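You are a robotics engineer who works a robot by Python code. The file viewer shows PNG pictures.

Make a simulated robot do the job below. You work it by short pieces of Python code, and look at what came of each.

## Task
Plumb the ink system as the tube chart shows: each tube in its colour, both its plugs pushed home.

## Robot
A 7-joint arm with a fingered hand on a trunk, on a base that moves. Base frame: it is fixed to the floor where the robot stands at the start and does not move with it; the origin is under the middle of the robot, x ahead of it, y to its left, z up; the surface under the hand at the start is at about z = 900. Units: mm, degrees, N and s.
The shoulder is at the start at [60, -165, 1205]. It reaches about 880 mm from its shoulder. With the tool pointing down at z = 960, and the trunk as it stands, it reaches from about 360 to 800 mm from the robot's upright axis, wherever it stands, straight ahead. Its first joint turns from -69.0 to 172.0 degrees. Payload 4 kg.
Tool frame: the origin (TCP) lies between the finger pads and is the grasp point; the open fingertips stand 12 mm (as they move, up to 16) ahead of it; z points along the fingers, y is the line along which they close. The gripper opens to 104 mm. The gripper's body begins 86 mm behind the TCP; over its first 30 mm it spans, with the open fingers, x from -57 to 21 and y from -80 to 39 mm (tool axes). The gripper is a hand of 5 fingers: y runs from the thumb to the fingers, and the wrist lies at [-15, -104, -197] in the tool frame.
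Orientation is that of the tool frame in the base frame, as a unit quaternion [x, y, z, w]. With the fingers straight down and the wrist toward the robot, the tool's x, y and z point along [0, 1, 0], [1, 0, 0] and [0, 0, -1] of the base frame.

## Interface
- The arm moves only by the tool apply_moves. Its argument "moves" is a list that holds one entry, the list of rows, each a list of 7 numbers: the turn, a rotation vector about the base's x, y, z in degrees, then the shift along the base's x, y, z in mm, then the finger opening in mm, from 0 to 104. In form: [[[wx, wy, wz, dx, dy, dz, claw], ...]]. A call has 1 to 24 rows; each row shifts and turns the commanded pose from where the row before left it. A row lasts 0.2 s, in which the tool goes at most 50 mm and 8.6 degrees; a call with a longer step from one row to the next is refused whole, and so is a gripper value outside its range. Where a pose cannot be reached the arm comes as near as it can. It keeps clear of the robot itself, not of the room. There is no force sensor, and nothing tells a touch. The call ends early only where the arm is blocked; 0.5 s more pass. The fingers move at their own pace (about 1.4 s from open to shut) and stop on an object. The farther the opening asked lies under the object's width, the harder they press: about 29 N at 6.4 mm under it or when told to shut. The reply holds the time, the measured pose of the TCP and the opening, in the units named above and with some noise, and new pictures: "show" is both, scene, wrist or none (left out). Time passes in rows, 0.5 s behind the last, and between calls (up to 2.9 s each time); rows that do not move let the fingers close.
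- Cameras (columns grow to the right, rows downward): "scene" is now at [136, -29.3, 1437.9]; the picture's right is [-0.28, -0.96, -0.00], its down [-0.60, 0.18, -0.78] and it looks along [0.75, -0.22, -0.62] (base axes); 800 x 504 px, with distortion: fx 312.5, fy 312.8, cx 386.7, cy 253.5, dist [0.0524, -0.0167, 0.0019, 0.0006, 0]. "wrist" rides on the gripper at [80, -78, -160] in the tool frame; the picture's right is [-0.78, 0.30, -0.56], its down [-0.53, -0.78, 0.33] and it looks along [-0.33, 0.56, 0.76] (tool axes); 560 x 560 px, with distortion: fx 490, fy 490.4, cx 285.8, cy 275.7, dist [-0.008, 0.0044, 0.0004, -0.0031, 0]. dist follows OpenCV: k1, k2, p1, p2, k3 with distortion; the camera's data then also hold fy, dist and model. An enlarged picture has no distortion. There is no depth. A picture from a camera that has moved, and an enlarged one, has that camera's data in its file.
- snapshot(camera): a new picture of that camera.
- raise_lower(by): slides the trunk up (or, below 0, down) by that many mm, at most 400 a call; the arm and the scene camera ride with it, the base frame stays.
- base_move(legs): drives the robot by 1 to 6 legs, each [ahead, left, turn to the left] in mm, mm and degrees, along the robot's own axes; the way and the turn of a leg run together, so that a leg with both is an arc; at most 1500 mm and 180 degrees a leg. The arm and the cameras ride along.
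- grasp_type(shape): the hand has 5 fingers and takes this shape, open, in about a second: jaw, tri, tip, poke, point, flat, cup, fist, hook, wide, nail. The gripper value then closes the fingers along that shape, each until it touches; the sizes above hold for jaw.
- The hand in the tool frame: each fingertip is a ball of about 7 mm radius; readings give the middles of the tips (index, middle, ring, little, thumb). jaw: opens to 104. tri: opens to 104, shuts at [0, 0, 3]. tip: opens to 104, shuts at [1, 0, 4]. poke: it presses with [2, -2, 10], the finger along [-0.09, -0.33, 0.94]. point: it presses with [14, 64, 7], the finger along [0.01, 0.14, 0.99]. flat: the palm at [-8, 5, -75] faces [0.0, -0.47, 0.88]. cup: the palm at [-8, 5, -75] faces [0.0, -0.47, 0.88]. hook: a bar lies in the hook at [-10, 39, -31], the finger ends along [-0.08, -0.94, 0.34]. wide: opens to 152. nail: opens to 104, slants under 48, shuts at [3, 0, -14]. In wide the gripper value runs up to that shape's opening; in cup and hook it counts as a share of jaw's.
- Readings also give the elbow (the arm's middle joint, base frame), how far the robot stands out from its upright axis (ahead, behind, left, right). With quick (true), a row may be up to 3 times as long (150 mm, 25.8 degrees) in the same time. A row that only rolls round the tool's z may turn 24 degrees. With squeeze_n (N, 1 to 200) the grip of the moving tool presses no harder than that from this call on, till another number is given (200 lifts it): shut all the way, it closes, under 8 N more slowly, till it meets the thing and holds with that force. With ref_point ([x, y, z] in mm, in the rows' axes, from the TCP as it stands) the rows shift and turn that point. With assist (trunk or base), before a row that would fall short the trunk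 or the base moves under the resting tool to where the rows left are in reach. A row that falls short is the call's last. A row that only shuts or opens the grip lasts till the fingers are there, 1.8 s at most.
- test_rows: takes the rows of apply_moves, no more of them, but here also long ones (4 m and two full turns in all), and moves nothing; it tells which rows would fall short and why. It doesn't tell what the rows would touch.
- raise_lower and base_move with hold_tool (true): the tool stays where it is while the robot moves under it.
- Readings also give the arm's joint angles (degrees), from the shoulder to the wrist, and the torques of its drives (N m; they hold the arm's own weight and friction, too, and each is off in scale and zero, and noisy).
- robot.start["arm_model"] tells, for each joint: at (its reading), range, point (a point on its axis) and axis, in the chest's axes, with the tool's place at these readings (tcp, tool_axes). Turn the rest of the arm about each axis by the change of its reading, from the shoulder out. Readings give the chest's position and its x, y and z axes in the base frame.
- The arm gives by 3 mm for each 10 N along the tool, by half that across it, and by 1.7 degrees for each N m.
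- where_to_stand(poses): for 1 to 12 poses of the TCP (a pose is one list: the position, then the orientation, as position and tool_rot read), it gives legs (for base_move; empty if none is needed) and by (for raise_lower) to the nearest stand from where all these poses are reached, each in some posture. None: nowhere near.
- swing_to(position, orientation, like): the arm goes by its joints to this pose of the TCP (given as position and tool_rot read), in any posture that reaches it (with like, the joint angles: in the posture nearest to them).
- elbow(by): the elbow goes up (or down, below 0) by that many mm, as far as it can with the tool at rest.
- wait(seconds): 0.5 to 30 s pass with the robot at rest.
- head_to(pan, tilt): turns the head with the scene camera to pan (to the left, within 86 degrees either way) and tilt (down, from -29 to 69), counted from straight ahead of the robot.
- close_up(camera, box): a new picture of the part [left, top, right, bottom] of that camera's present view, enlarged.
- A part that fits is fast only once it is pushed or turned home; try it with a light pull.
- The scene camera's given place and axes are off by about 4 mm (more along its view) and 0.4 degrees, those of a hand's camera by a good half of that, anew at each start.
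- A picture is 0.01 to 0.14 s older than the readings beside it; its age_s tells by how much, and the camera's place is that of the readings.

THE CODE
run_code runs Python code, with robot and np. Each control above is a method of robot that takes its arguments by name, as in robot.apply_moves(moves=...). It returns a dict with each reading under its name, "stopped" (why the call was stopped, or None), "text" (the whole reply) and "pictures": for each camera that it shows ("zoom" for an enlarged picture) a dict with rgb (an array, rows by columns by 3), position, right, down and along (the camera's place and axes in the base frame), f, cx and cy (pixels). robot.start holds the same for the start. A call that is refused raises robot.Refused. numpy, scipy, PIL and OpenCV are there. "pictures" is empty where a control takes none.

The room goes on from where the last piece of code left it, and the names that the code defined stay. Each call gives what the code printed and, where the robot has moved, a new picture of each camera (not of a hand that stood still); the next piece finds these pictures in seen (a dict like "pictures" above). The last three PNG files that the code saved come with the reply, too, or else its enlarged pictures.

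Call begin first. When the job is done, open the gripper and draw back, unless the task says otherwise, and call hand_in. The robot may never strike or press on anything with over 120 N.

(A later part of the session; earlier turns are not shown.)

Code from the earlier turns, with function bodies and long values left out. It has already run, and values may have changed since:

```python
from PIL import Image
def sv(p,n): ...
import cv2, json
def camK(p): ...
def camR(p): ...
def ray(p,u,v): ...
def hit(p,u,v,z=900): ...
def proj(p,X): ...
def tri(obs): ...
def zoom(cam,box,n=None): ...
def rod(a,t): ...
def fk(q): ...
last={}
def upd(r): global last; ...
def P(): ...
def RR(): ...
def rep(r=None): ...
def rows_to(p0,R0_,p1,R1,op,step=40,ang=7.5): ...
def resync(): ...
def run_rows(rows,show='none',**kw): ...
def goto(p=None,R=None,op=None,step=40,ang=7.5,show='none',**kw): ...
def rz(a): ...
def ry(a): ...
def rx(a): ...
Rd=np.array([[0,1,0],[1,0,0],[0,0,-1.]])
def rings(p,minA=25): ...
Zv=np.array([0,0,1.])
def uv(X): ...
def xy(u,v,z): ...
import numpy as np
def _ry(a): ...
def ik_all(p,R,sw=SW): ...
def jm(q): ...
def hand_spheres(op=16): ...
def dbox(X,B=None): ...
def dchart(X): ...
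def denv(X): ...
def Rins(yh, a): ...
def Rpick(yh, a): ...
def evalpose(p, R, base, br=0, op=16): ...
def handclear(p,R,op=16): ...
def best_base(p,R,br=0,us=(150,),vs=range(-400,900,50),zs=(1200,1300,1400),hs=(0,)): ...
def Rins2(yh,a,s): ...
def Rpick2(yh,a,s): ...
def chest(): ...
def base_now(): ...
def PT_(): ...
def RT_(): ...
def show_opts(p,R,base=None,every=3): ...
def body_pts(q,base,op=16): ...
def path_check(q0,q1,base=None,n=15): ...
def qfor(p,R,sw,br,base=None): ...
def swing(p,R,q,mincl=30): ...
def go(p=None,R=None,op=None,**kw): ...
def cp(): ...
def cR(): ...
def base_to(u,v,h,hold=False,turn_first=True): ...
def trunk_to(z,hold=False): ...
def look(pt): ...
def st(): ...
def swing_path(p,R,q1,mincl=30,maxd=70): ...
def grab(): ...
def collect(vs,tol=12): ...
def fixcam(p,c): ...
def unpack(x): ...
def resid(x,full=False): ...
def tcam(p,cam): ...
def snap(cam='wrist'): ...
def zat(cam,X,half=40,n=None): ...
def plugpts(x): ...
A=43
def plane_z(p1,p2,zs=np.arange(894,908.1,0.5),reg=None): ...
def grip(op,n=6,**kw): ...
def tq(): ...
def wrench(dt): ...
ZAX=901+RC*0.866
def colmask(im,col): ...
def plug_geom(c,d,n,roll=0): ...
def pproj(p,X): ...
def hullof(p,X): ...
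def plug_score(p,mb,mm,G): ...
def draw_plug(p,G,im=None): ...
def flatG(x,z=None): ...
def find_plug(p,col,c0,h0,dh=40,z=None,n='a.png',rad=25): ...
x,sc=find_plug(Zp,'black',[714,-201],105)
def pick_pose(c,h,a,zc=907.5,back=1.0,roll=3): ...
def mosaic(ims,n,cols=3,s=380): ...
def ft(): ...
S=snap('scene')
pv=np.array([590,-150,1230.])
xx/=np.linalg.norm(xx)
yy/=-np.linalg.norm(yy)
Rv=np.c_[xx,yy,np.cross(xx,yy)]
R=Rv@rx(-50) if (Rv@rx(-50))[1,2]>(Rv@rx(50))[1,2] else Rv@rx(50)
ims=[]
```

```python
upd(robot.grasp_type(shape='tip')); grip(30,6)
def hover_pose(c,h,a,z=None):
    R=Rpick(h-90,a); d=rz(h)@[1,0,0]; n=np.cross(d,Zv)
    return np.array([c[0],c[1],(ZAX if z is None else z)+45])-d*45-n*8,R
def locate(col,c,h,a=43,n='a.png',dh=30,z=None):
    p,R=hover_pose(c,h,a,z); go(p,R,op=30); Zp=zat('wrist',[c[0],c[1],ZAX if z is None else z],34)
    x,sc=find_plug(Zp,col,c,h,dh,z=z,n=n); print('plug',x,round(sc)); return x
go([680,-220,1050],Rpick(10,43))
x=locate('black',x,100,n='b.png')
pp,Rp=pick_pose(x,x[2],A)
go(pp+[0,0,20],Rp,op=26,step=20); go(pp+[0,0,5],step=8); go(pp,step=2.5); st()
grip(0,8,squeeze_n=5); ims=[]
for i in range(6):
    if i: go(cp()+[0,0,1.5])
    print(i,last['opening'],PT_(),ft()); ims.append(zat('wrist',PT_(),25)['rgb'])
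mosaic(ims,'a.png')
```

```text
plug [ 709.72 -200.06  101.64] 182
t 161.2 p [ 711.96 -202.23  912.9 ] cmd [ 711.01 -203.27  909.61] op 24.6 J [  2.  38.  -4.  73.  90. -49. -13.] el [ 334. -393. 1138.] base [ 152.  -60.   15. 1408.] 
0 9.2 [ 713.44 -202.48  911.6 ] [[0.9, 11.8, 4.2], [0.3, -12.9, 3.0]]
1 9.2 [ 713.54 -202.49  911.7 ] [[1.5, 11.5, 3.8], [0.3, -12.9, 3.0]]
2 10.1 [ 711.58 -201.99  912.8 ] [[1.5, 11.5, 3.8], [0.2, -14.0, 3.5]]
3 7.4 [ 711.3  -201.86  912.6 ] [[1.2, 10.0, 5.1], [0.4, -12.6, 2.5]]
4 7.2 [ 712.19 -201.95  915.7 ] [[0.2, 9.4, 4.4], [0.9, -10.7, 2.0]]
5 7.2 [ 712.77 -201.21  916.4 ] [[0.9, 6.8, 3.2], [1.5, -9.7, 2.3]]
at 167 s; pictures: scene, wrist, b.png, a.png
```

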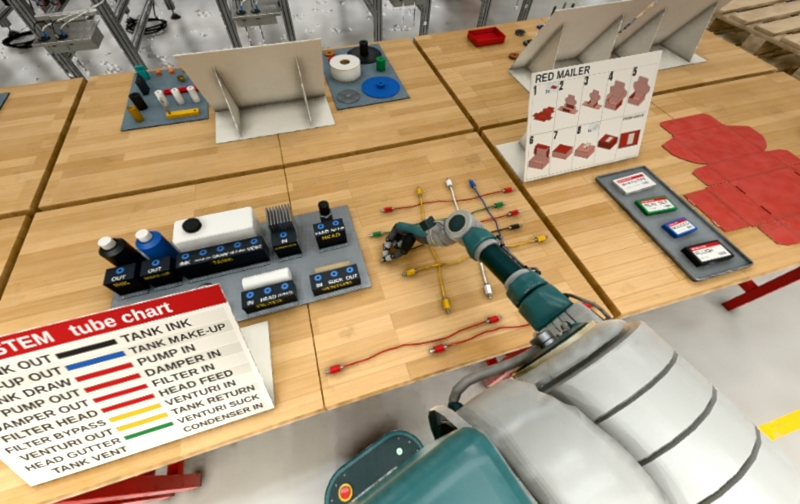

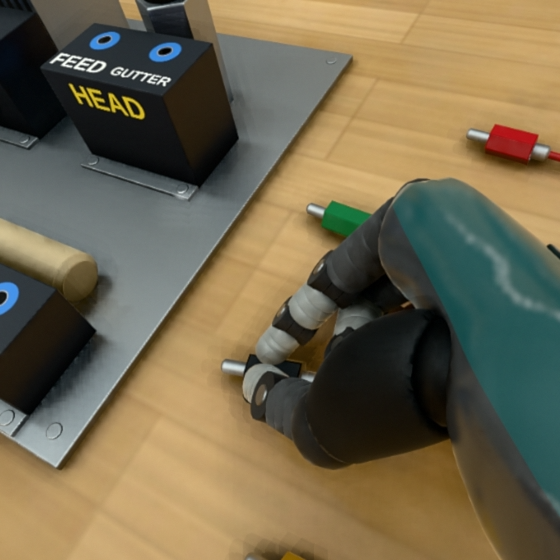

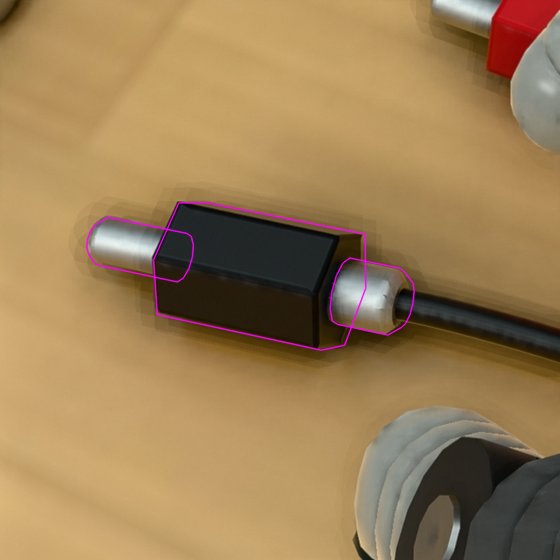

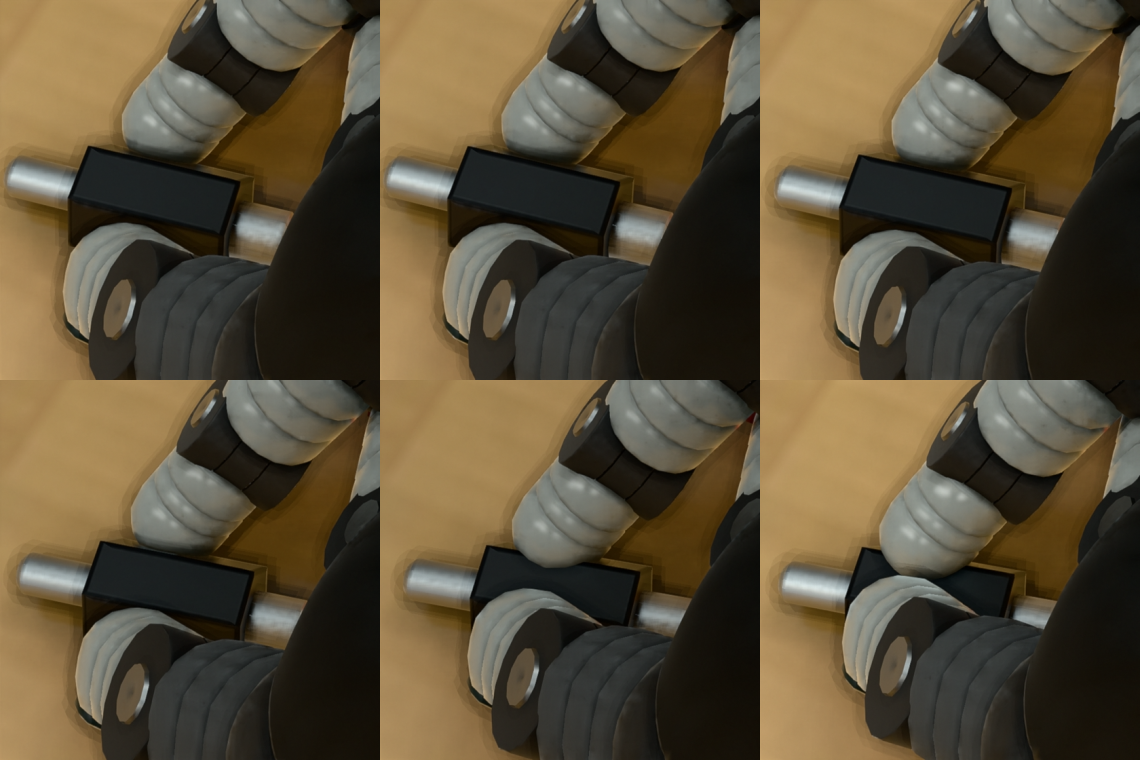

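```python
grip(30,4); go(cp()+[0,0,25])
x=locate('black',x,x[2],n=None)
upd(robot.grasp_type(shape='nail')); grip(28,7)
def npose(c,h,a,zc=907.5,back=0.5,roll=0):
    R=rz(h-90)@ry(roll)@rx(a)@Rd; d=rz(h)@[1,0,0]
    ball=np.array([c[0],c[1],zc])-d*back
    return ball-R@np.array([2.8,-0.3,-15.0]),R
pp,Rp=npose(x,x[2],0)
go(pp+[0,0,25],Rp,step=20); go(pp+[0,0,7],step=8); t0=tq(); go(pp,step=2.5); st(); print(wrench(tq()-t0))
ims=[zat('wrist',[x[0],x[1],908],25)['rgb']]
grip(0,8,squeeze_n=5); 
for i in range(5):
    if i: go(cp()+[0,0,[0,2,2,4,8][i]])
    print(i,last['opening'],PT_(),ft()); ims.append(zat('wrist',PT_()+RT_()@[3,0,-14],25)['rgb'])
mosaic(ims,'a.png')
```

```text
plug [ 708.36 -199.22  103.18] 186
t 177.8 p [ 711.46 -201.27  893.3 ] cmd [ 709.4  -202.36  892.5 ] op 27.8 J [  2.  38. -16.  94.  23. -50.  23.] el [ 330. -389. 1137.] base [ 152.  -61.   15. 1408.] 
[-2.48 -2.79  2.58]
0 11.1 [ 711.54 -201.48  893.2 ] [[4.1, 12.0, -13.3], [1.9, -14.4, -14.8]]
1 10.9 [ 710.56 -202.18  893.9 ] [[4.1, 12.0, -13.3], [2.1, -15.0, -14.8]]
2 10.8 [ 709.87 -202.01  896.5 ] [[3.6, 10.6, -14.1], [2.5, -14.1, -15.1]]
3 10.8 [ 710.6  -201.78  899.9 ] [[3.6, 10.6, -14.1], [2.5, -14.1, -15.1]]
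4 10.8 [ 710.85 -200.4   907.4 ] [[3.6, 10.6, -14.1], [2.5, -14.1, -15.1]]
at 183 s; pictures: scene, wrist, a.png
```

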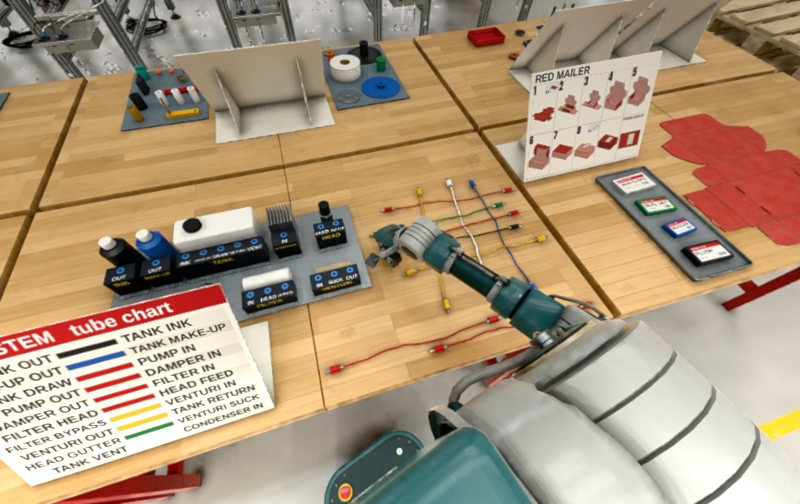

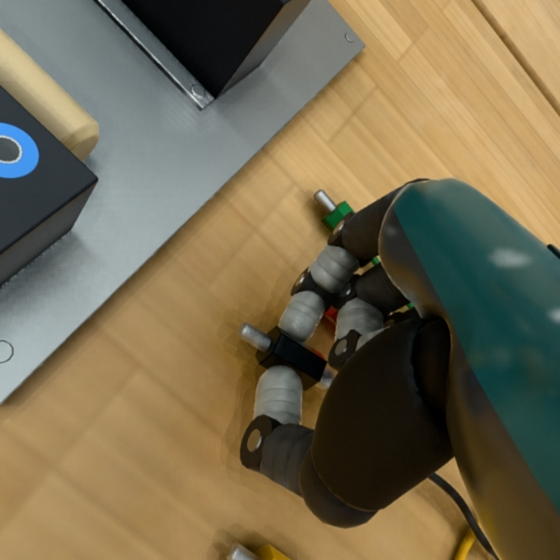

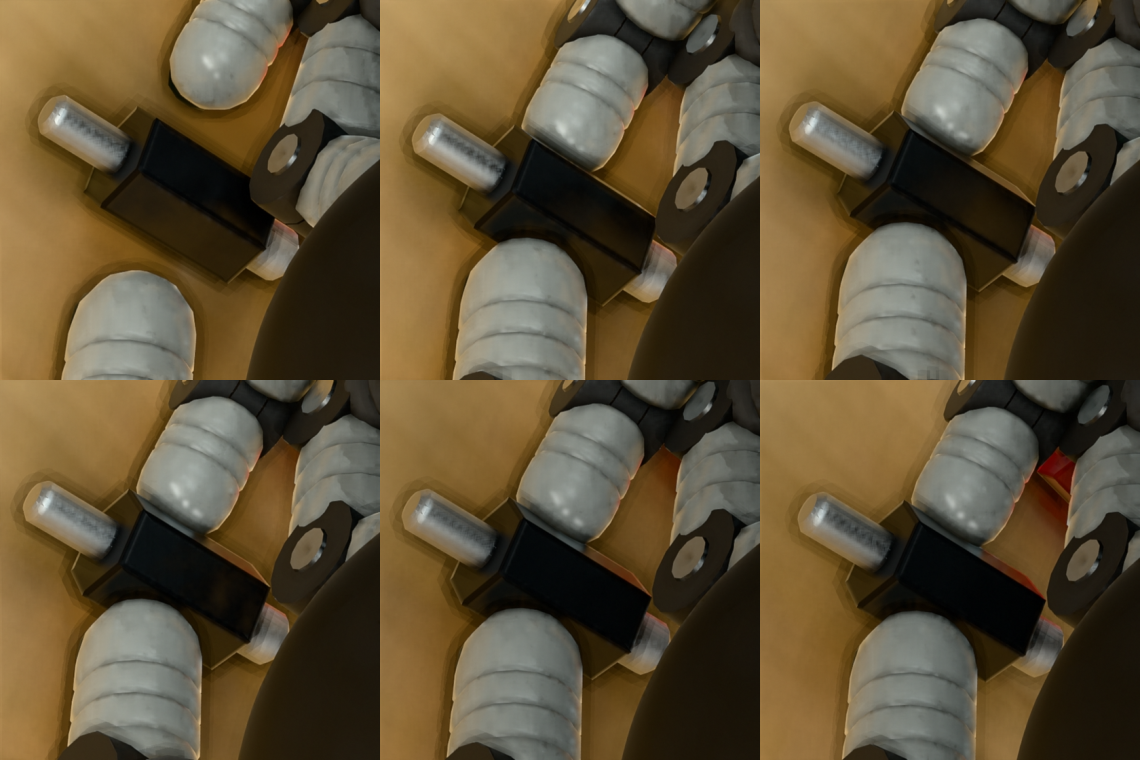

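```python
def pinch(): return PT_()+RT_()@[2.8,0,-14.5]
ims=[]
go(cp()+[0,0,10],step=5)
for sq in (9,13,18,25):
    grip(0,5,squeeze_n=sq); print(sq,last['opening'],last['fingertips']); ims.append(zat('wrist',pinch(),28)['rgb'])
    if abs(last['fingertips'][0][0]-last['fingertips'][4][0])>4 or last['opening']<5: break
grip(0,3,squeeze_n=10)
go(cp()+[0,-25,70],step=10); ims.append(zat('wrist',pinch(),28)['rgb']); print(last['opening'],ft())
mosaic(ims,'a.png'); Zs=zat('scene',pinch()+[0,-60,-30],110,'b.png')
```

```text
9 9.8 [[3.6, 10.6, -14.1], [-9.2, -2.0, -59.4], [-24.9, -5.1, -65.3], [-36.8, -6.6, -70.0], [3.0, -14.1, -14.4]]
13 9.0 [[5.8, 10.2, -13.6], [-9.2, -2.0, -59.4], [-24.7, -3.6, -66.2], [-36.8, -6.6, -70.0], [3.0, -14.1, -14.4]]
18 8.0 [[3.4, 9.9, -13.7], [-9.2, -2.0, -59.4], [-24.7, -3.6, -66.2], [-36.8, -6.6, -70.0], [3.1, -13.1, -14.5]]
25 7.7 [[4.1, 10.0, -13.9], [-9.2, -2.0, -59.4], [-24.7, -3.6, -66.2], [-36.8, -6.6, -70.0], [2.3, -13.1, -14.9]]
7.3 [[4.2, 10.4, -13.1], [2.3, -14.3, -15.5]]
at 191 s; pictures: scene, wrist, a.png, b.png
```

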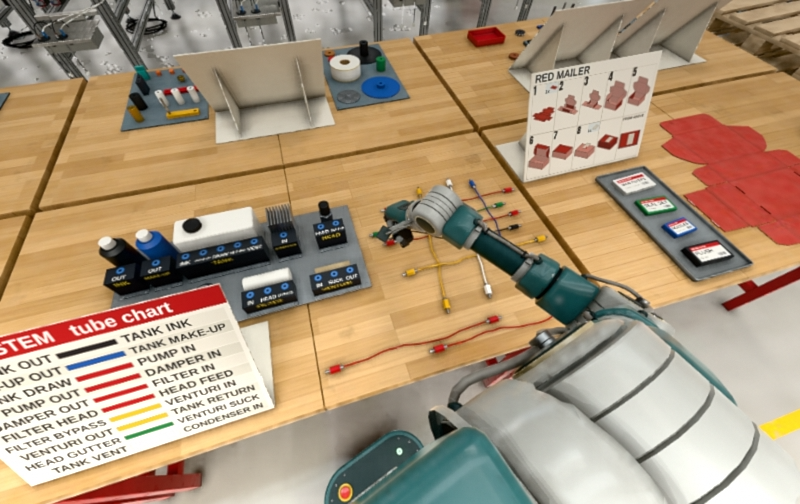

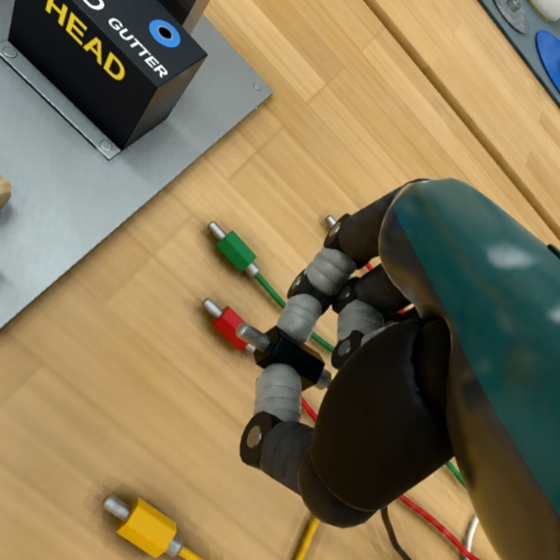

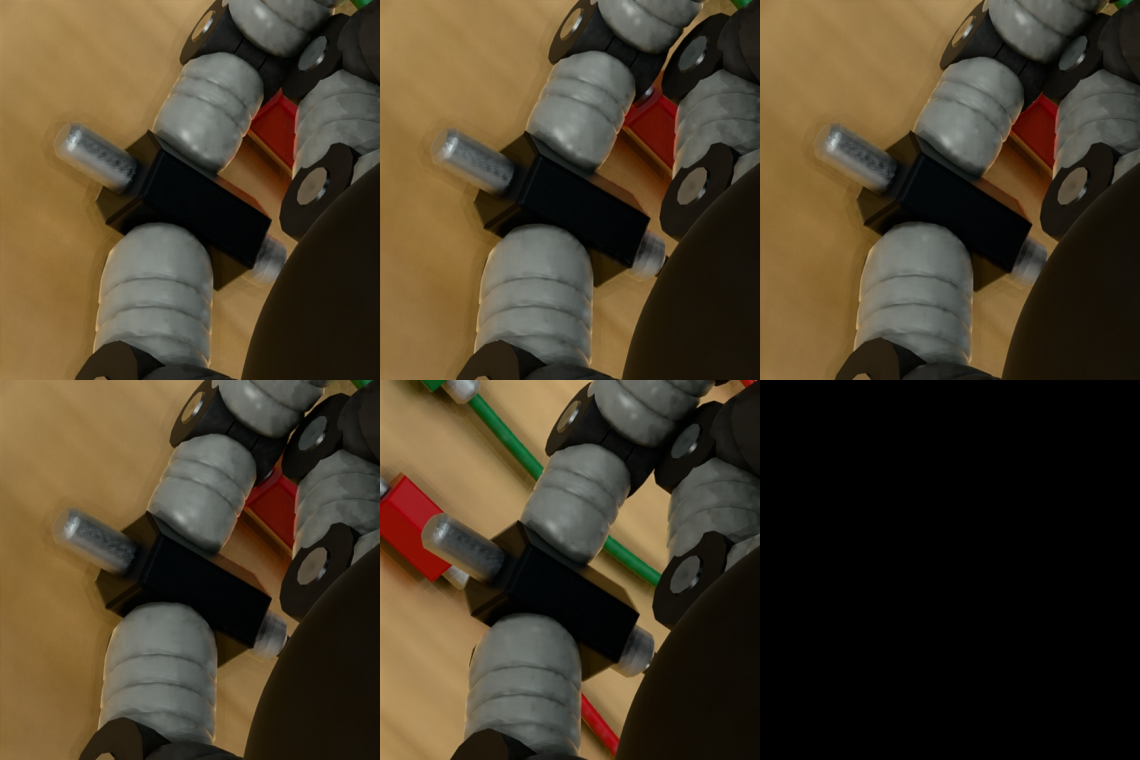

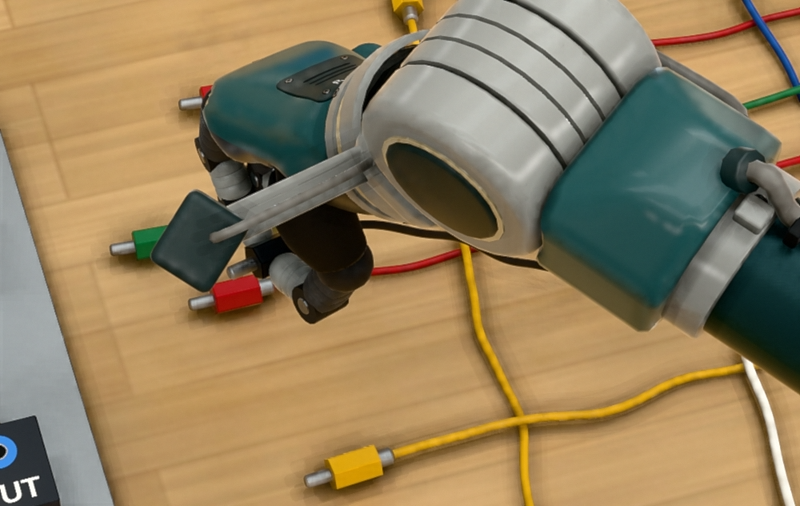

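```python
go(pp+[0,0,15],step=15); go(pp+[0,0,1.5],step=4); grip(28,6); go(cp()+[0,0,40])
upd(robot.grasp_type(shape='tip')); grip(30,6)
def sep(): f=np.array(last['fingertips']); return f[0,1]-f[4,1]
def trial(col,x,a,roll,zc,sq,lift=(3,3,4,6)):
    x=locate(col,x,x[2],n=None)
    pp,Rp=pick_pose(x,x[2],a,zc=zc,roll=roll,back=0.5)
    go(pp+[0,0,22],Rp,op=24,step=20); go(pp+[0,0,7],step=8); t0=tq(); go(pp,step=2.5); F=wrench(tq()-t0)
    grip(0,10,squeeze_n=sq); f=np.array(last['fingertips'])[[0,4]]@RT_().T+PT_(); s0=sep(); im0=zat('wrist',PT_(),25)['rgb']
    run_rows([[0,0,0,0,0,l,0] for l in lift]); grip(0,2); im1=zat('wrist',PT_(),25)['rgb']
    print('a',a,'roll',roll,'zc',zc,'sq',sq,'F',F[2].round(1),'ballz',f[:,2],'sep',round(s0,1),'->',round(sep(),1),ft())
    return x,sep()>18,[im0,im1]
ims=[]
for roll,zc,sq in [(6,906,2.5),(9,904,2.5),(6,902,5)]:
    x,ok,im=trial('black',x,43,roll,zc,sq); ims+=im
    if ok: break
    grip(30,5); go(cp()+[0,0,20])
mosaic(ims,'a.png',cols=2 if len(ims)<5 else 3)
```

```text
plug [ 707.3  -200.37  101.94] 184
a 43 roll 6 zc 906 sq 2.5 F 10.5 ballz [909.02 911.48] sep 24.9 -> 11.0 [[0.9, 5.0, 4.5], [0.2, -6.0, 3.7]]
plug [ 706.11 -200.04  102.75] 184
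a 43 roll 9 zc 904 sq 2.5 F 15.7 ballz [909.78 913.57] sep 25.5 -> 12.2 [[1.3, 5.9, 3.9], [-1.2, -6.3, 2.7]]
plug [ 704.53 -200.85  101.9 ] 183
a 43 roll 6 zc 902 sq 5 F 11.8 ballz [908.31 911.86] sep 24.8 -> 15.7 [[2.0, 6.4, 3.4], [0.9, -9.3, 2.4]]
at 236 s; pictures: scene, wrist, a.png
```

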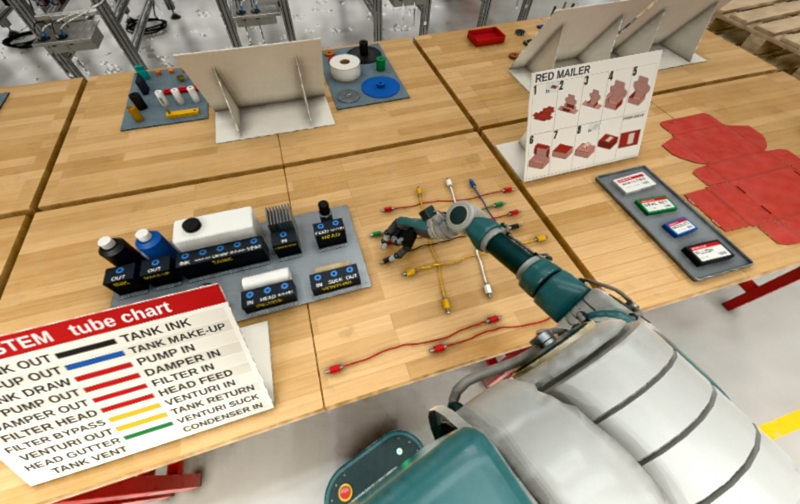

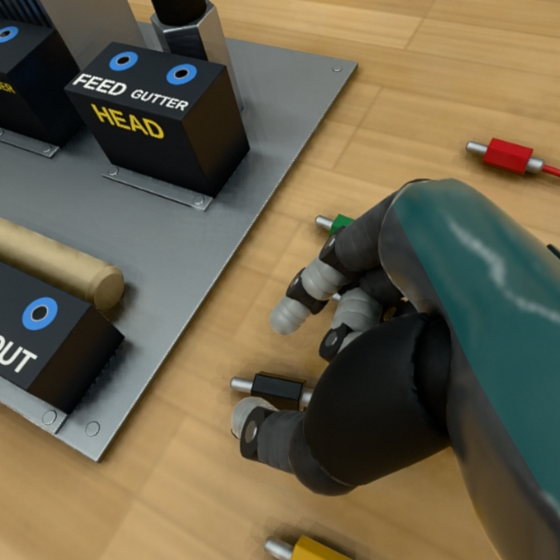

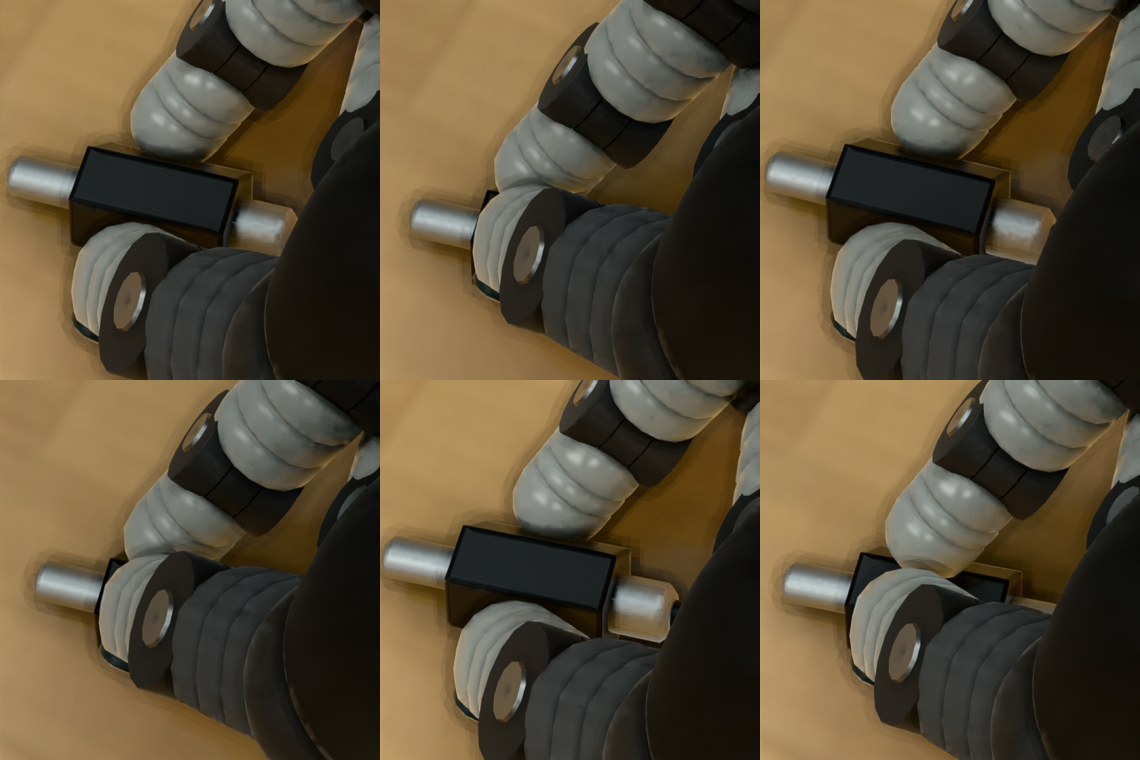

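```python
ims=[]
for a,roll,zc,sq in [(0,1,904.5,4),(0,-3,904.5,4),(-15,1,904.5,4),(20,1,904.5,4)]:
    x,ok,im=trial('black',x,a,roll,zc,sq,lift=(10,10)); ims+=im[1:]
    if ok: break
    grip(30,5); go(cp()+[0,0,20])
mosaic(ims,'a.png',cols=4,s=300)
```

```text
plug [ 702.7  -198.94  103.78] 187
a 0 roll 1 zc 904.5 sq 4 F 10.0 ballz [907.3 908.9] sep 25.8 -> 9.3 [[1.4, 3.4, 4.3], [-0.3, -5.9, 3.5]]
plug [ 703.1  -199.42  105.44] 188
a 0 roll -3 zc 904.5 sq 4 F 8.2 ballz [909.4  909.33] sep 26.8 -> 10.1 [[1.9, 3.2, 3.9], [-0.2, -6.9, 4.2]]
plug [ 701.32 -200.92  105.09] 179
a -15 roll 1 zc 904.5 sq 4 F 5.9 ballz [909.74 911.31] sep 25.1 -> 10.4 [[1.1, 4.8, 3.9], [-0.3, -5.6, 3.4]]
plug [ 701.13 -199.55  104.33] 180
a 20 roll 1 zc 904.5 sq 4 F 7.7 ballz [907.97 909.75] sep 26.0 -> 10.9 [[2.6, 4.8, 4.0], [0.4, -6.1, 2.6]]
at 285 s; pictures: scene, wrist, a.png
```

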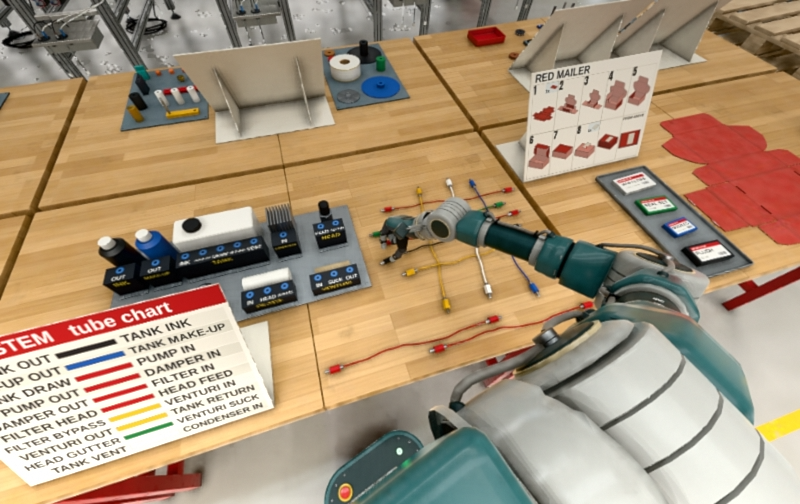

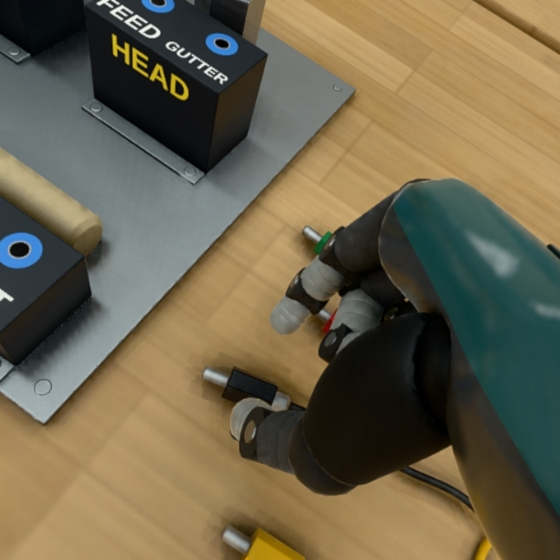

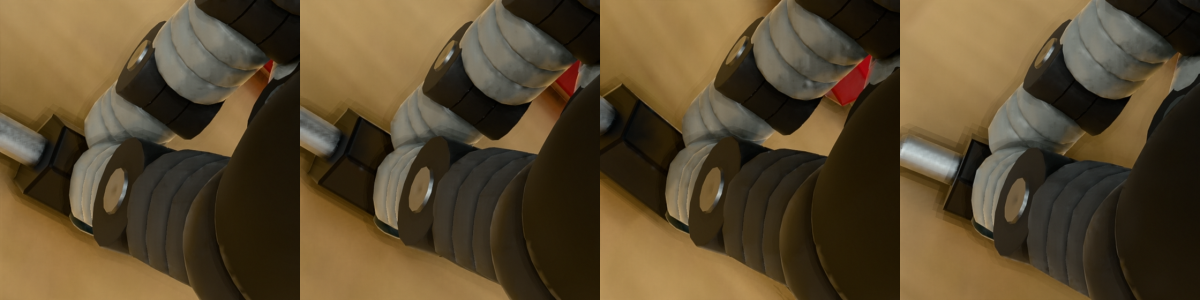

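```python
def shape(s,op):
    if last['shape']!=s: upd(robot.grasp_type(shape=s))
    grip(op,7)
def nail_pick(x,s=1,zsurf=900.,op=27,sq=10,lift=20,back=0.5,hi=30):
    h=x[2] if s==1 else x[2]+180
    pp,Rp=npose(x,h,0,zc=zsurf+7,back=back*s)
    go(pp+[0,0,hi],Rp,step=25); shape('nail',op); go(pp+[0,0,7],step=8); t0=tq(); go(pp,step=2.5); F=wrench(tq()-t0)
    grip(0,8,squeeze_n=5); s0=sep(); run_rows([[0,0,0,0,0,l,0] for l in (2,3,5)]); grip(0,3,squeeze_n=sq); go(cp()+[0,0,lift-10],step=8)
    print('nail F',F[2].round(1),'sep',round(s0,1),'->',round(sep(),1),ft()); return sep()>19
x=locate('black',x,x[2],n=None)
ok=nail_pick(x); assert ok
go(cp()+[-20,0,110],step=15); go(cp()+[0,0,0],Rpick(10,25)); st()
Zs=zat('scene',[700,-380,930],200,'a.png')
```

```text
plug [ 701.51 -200.36  105.27] 187
nail F 6.2 sep 26.3 -> 24.3 [[2.2, 11.1, -14.2], [1.8, -13.2, -14.8]]
t 302.7 p [ 681.52 -203.86 1021.4 ] cmd [ 682.67 -203.46 1022.  ] op 9.5 J [ -1.  70. -23. 108.  60. -32.  41.] el [ 354. -502. 1288.] base [ 153.  -62.   15. 1408.]
at 303 s; pictures: scene, wrist, a.png
```

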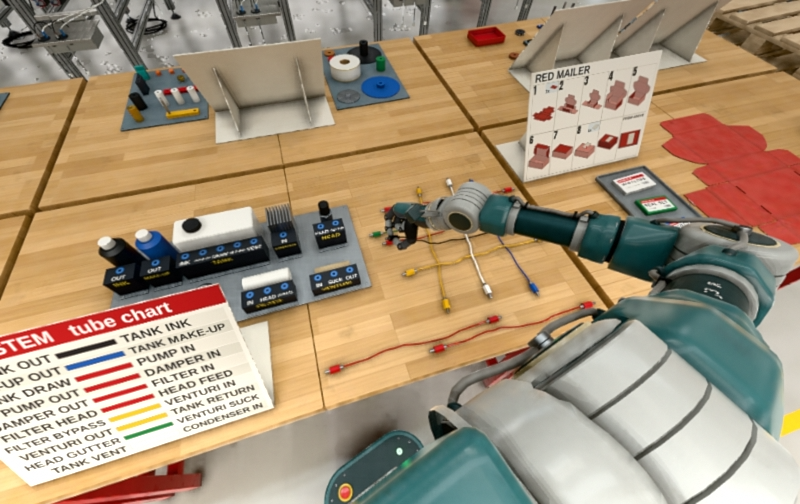

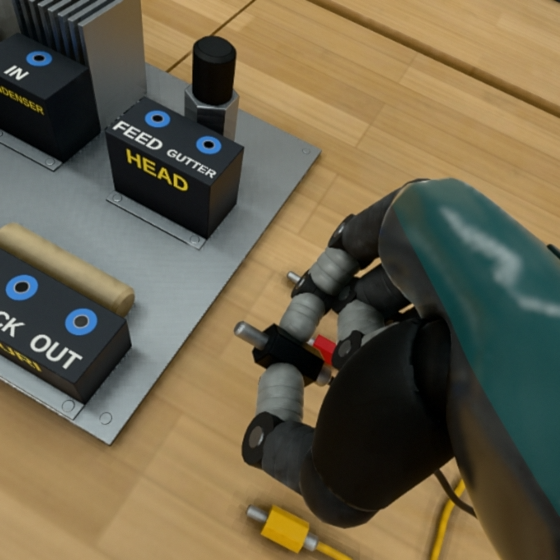

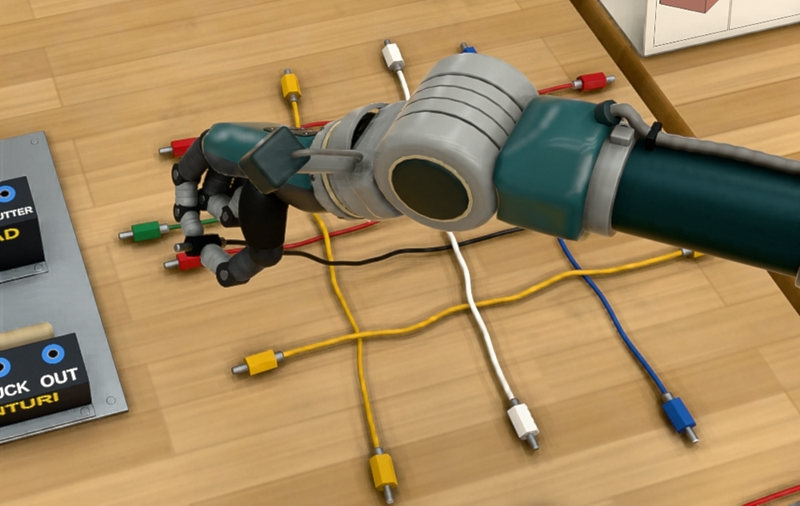

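```python
r=upd(robot.elbow(by=-110))
go(cp()+[0,85,0],Rpick(5,10),step=12); st()
Zs=zat('scene',[700,-360,930],170,'a.png')
```

```text
t 306.2 p [ 681.74 -116.7  1019.2 ] cmd [ 682.67 -118.46 1022.  ] op 9.5 J [  6.  36. -16. 116.  22. -73.  42.] el [ 350. -380. 1136.] base [ 153.  -60.   15. 1408.]
at 306 s; pictures: scene, wrist, a.png
```

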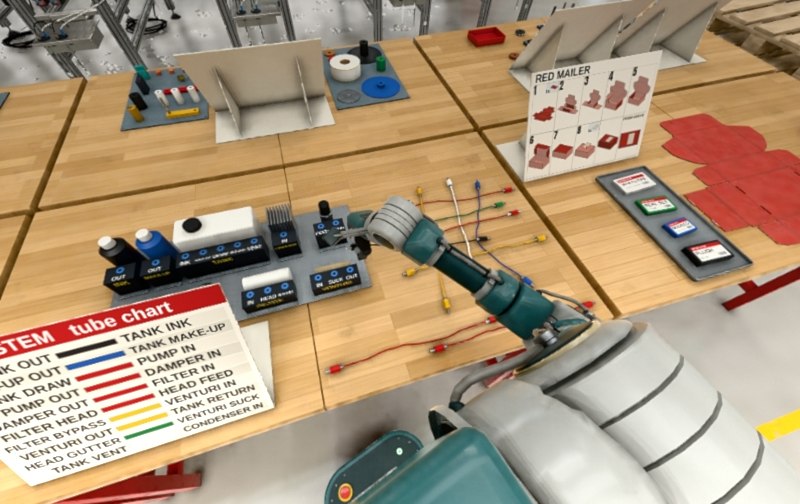

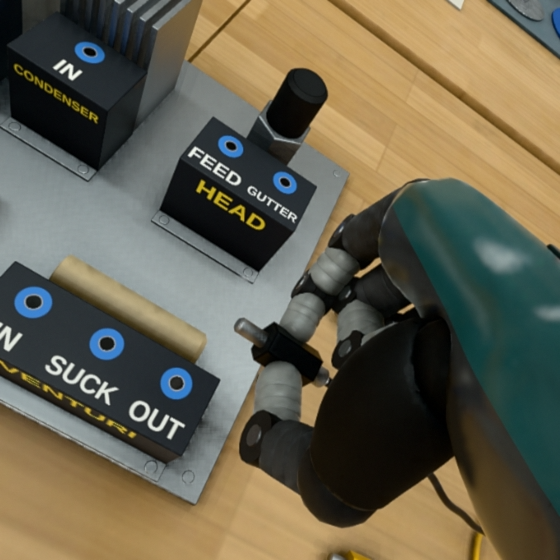

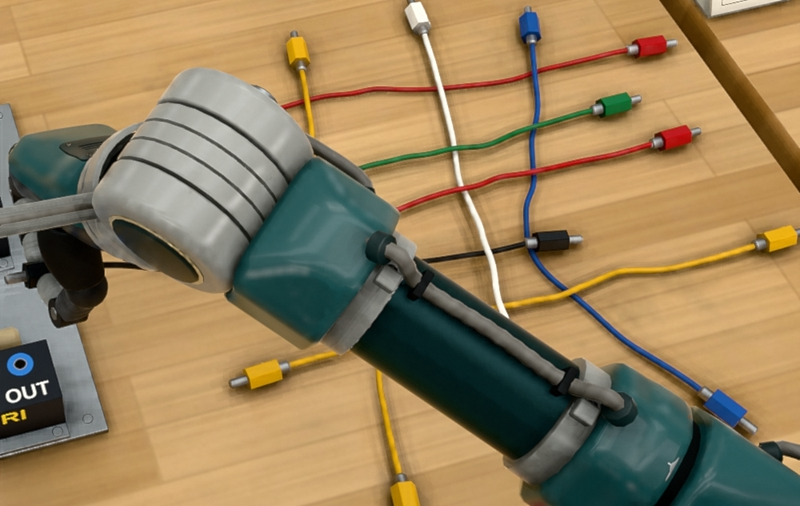

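```python
go([690,-210,1130],step=15); go([700,-310,1205],step=15); go([700,-370,1255],step=10); st()
Zs=zat('scene',[700,-440,950],170,'a.png')
```

```text
t 313.2 p [ 700.57 -369.96 1253.2 ] cmd [ 700. -370. 1255.] op 9.3 J [ -1.  63.  33. 109.  69. -89.  18.] el [ 350. -496. 1260.] base [ 153.  -63.   15. 1408.]
at 313 s; pictures: scene, wrist, a.png
```

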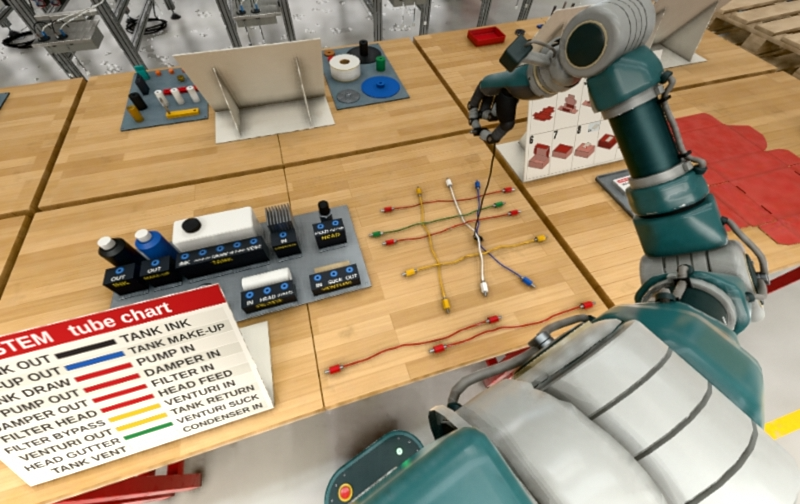

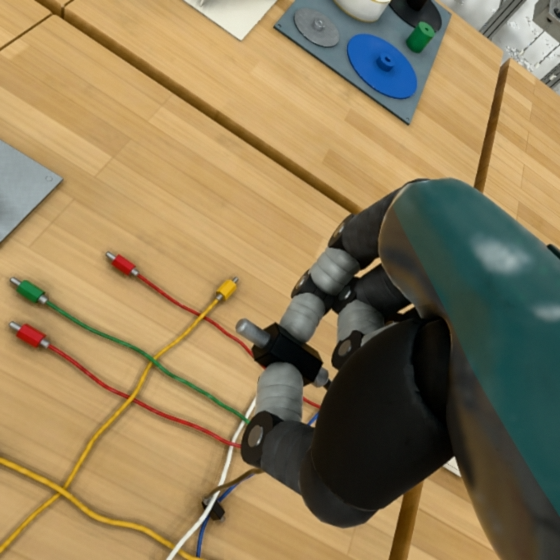

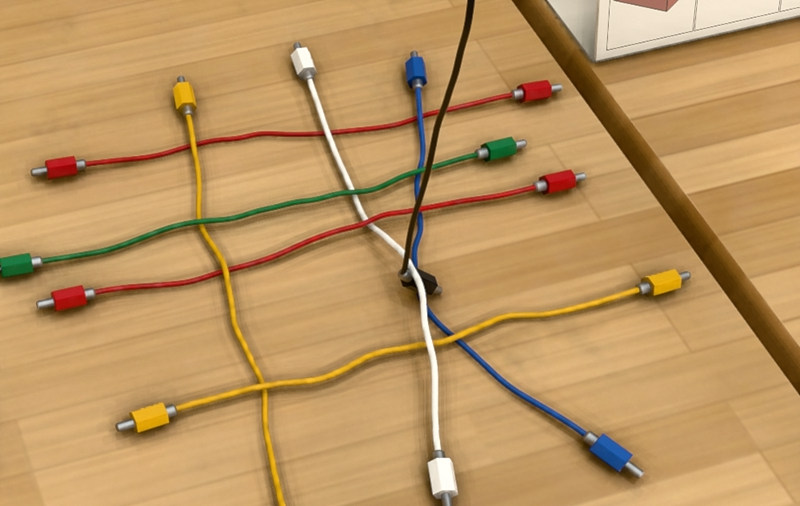

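```python
go([700,-375,1290],step=6); zat('scene',[700,-440,950],110,'a.png')
go([700,-340,1320],step=8); st(); zat('scene',[700,-420,950],130,'b.png')
```

```text
t 317.2 p [ 699.53 -338.68 1317.4 ] cmd [ 700. -340. 1320.] op 9.3 J [  8.  73.  26. 111.  76. -90.  27.] el [ 368. -508. 1320.] base [ 153.  -62.   15. 1408.]
at 318 s; pictures: scene, wrist, a.png, b.png
```

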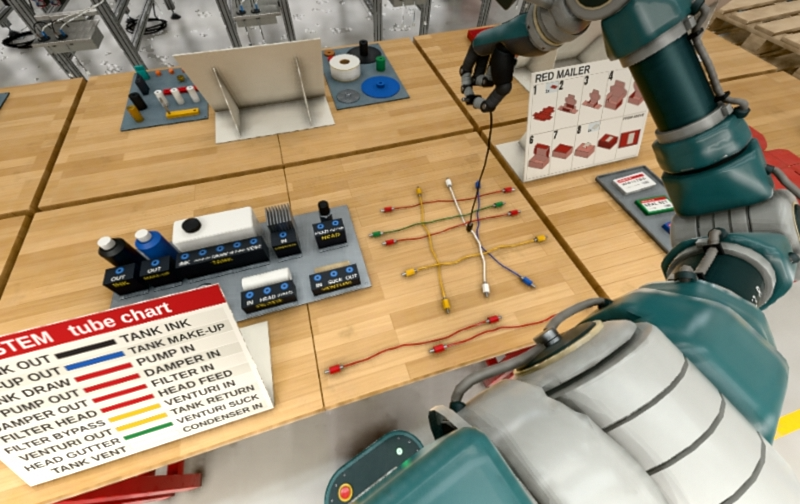

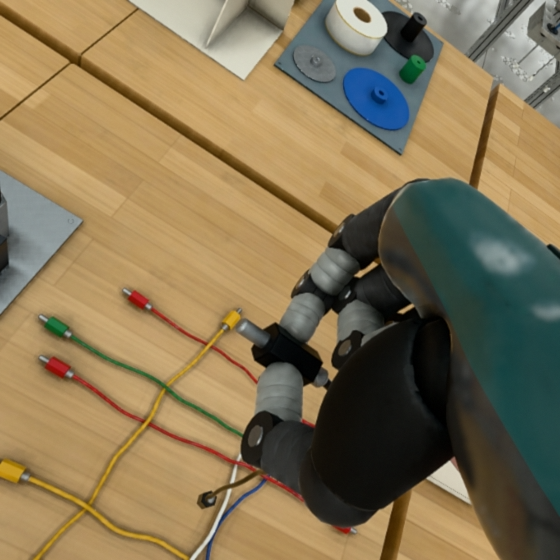

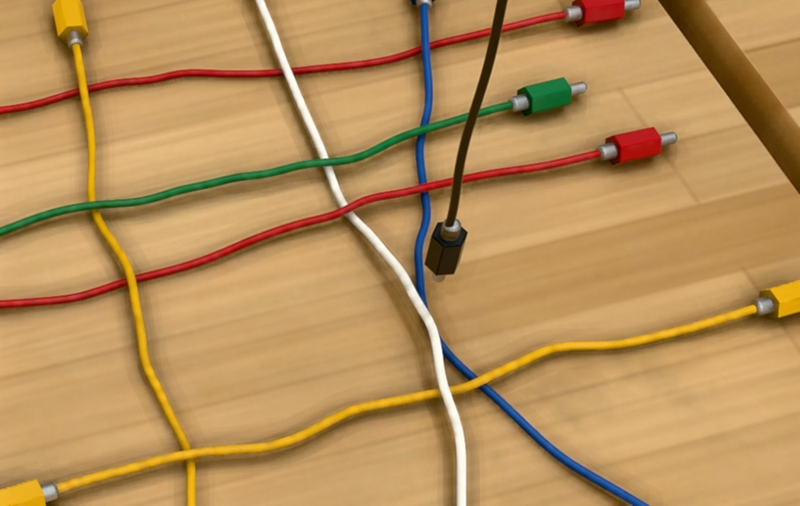

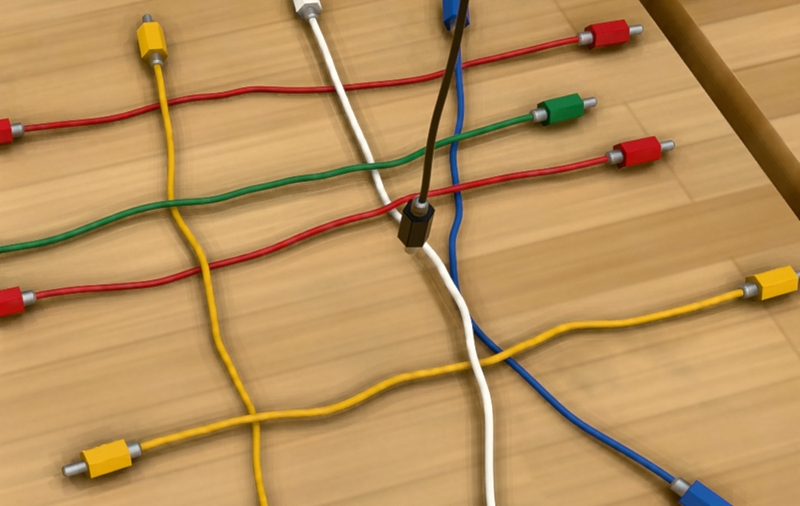

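```python
Zs=zat('scene',[703,-385,975],30,'a.png'); Zw=zat('wrist',[703,-385,975],30,'b.png')
for b in [(160,250,25,1410),(160,300,15,1410),(160,150,40,1410)]:
    print(b); show_opts([817,312,1345],Rpick(5,10),b,every=4)
```

```text
(160, 250, 25, 1410)
0 50.0 [  69.   42.  -36.   96.   47. -101.   52.] jm 14.0 cl 128.0 E [ 599.   36. 1334.]
0 70.0 [ 85.  52. -61.  96.  61. -89.  61.] jm 26.0 cl 202.0 E [ 592.   -8. 1401.]
0 90.0 [109.  55. -94.  96.  73. -75.  67.] jm 40.0 cl 261.0 E [ 576.  -28. 1477.]
0 110.0 [ 131.   50. -126.   96.   85.  -60.   70.] jm 21.0 cl 301.0 E [ 552.  -20. 1554.]
1 50.0 [  69.   42.  -36.   96. -133.  101. -128.] jm 14.0 cl 128.0 E [ 599.   36. 1334.]
1 70.0 [  85.   52.  -61.   96. -119.   89. -119.] jm 26.0 cl 202.0 E [ 592.   -8. 1401.]
1 90.0 [ 109.   55.  -94.   96. -107.   75. -113.] jm 40.0 cl 261.0 E [ 576.  -28. 1477.]
1 110.0 [ 131.   50. -126.   96.  -95.   60. -110.] jm 21.0 cl 301.0 E [ 552.  -20. 1554.]
(160, 300, 15, 1410)
0 30.0 [  64.   24.  -21.   92.   33. -108.   36.] jm 7.0 cl 64.0 E [ 572.  110. 1290.]
0 50.0 [ 72.  36. -39.  92.  49. -98.  47.] jm 17.0 cl 125.0 E [ 572.   49. 1338.]
0 70.0 [ 86.  45. -63.  92.  63. -86.  55.] jm 29.0 cl 201.0 E [ 562.    7. 1403.]
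0 90.0 [106.  48. -91.  92.  75. -72.  61.] jm 43.0 cl 265.0 E [ 546.  -10. 1477.]
0 110.0 [ 125.   44. -120.   92.   88.  -57.   63.] jm 27.0 cl 310.0 E [ 523.   -1. 1551.]
1 30.0 [  64.   24.  -21.   92. -147.  108. -144.] jm 7.0 cl 64.0 E [ 572.  110. 1290.]
1 50.0 [  72.   36.  -39.   92. -131.   98. -133.] jm 17.0 cl 125.0 E [ 572.   49. 1338.]
1 70.0 [  86.   45.  -63.   92. -117.   86. -125.] jm 29.0 cl 201.0 E [ 562.    7. 1403.]
1 90.0 [ 106.   48.  -91.   92. -105.   72. -119.] jm 43.0 cl 265.0 E [ 546.  -10. 1477.]
1 110.0 [ 125.   44. -120.   92.  -92.   57. -117.] jm 27.0 cl 310.0 E [ 523.   -1. 1551.]
(160, 150, 40, 1410)
0 50.0 [  67.   48.  -32.   97.   43. -105.   58.] jm 10.0 cl 140.0 E [ 637.   20. 1333.]
0 70.0 [ 84.  58. -60.  97.  57. -93.  68.] jm 22.0 cl 207.0 E [ 637.  -25. 1401.]
0 90.0 [112.  61. -98.  97.  70. -79.  75.] jm 36.0 cl 260.0 E [ 623.  -47. 1477.]
0 110.0 [ 137.   54. -133.   97.   81.  -64.   79.] jm 14.0 cl 293.0 E [ 598.  -43. 1554.]
1 50.0 [  67.   48.  -32.   97. -137.  105. -122.] jm 10.0 cl 140.0 E [ 637.   20. 1333.]
1 70.0 [  84.   58.  -60.   97. -123.   93. -112.] jm 22.0 cl 207.0 E [ 637.  -25. 1401.]
1 90.0 [ 112.   61.  -98.   97. -110.   79. -105.] jm 36.0 cl 260.0 E [ 623.  -47. 1477.]
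1 110.0 [ 137.   54. -133.   97.  -99.   64. -101.] jm 14.0 cl 293.0 E [ 598.  -43. 1554.]
at 321 s; pictures: a.png, b.png
```

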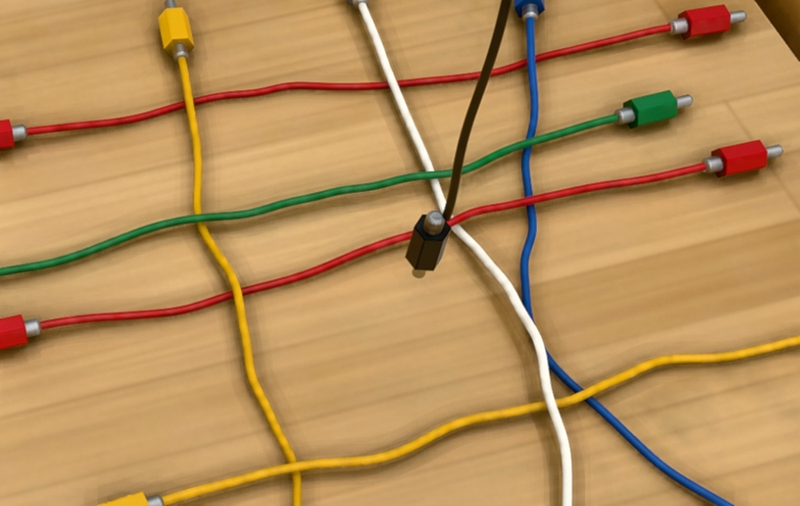

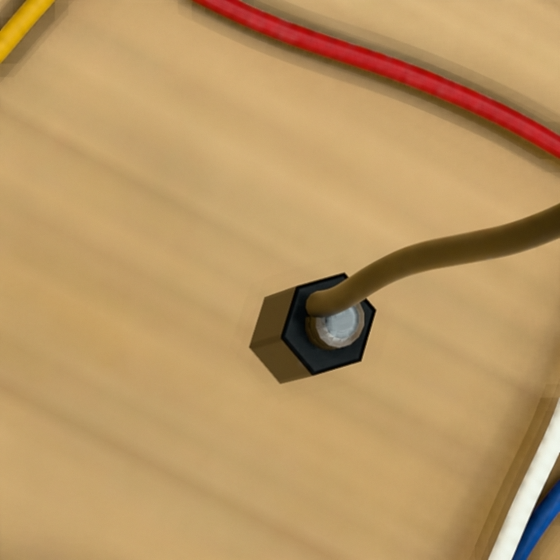

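```python
def blob(p,col):
    m=colmask(p['rgb'],col); k=int(p['f']/550*7)|1; m=cv2.morphologyEx(m,cv2.MORPH_OPEN,cv2.getStructuringElement(cv2.MORPH_ELLIPSE,(k,k)))
    n,l,s,c=cv2.connectedComponentsWithStats(m.astype(np.uint8)); 
    if n<2: return None
    i=1+s[1:,4].argmax(); return c[i]
for i in range(14):
    upd(robot.wait(seconds=0.5 if i%5<4 else 5)); z=zat('wrist',[703,-385,975],30); c=blob(z,'black'); print(last['time'],hit(z,*c,970) if c is not None else None)
sv(z,'a.png')
```

```text
324.6 None
325.1 None
325.6 None
326.1 None
331.1 None
331.6 None
332.1 None
332.6 None
333.1 None
338.1 None
338.6 None
339.2 None
339.7 None
340.2 None
at 340 s; pictures: scene, wrist, a.png
```

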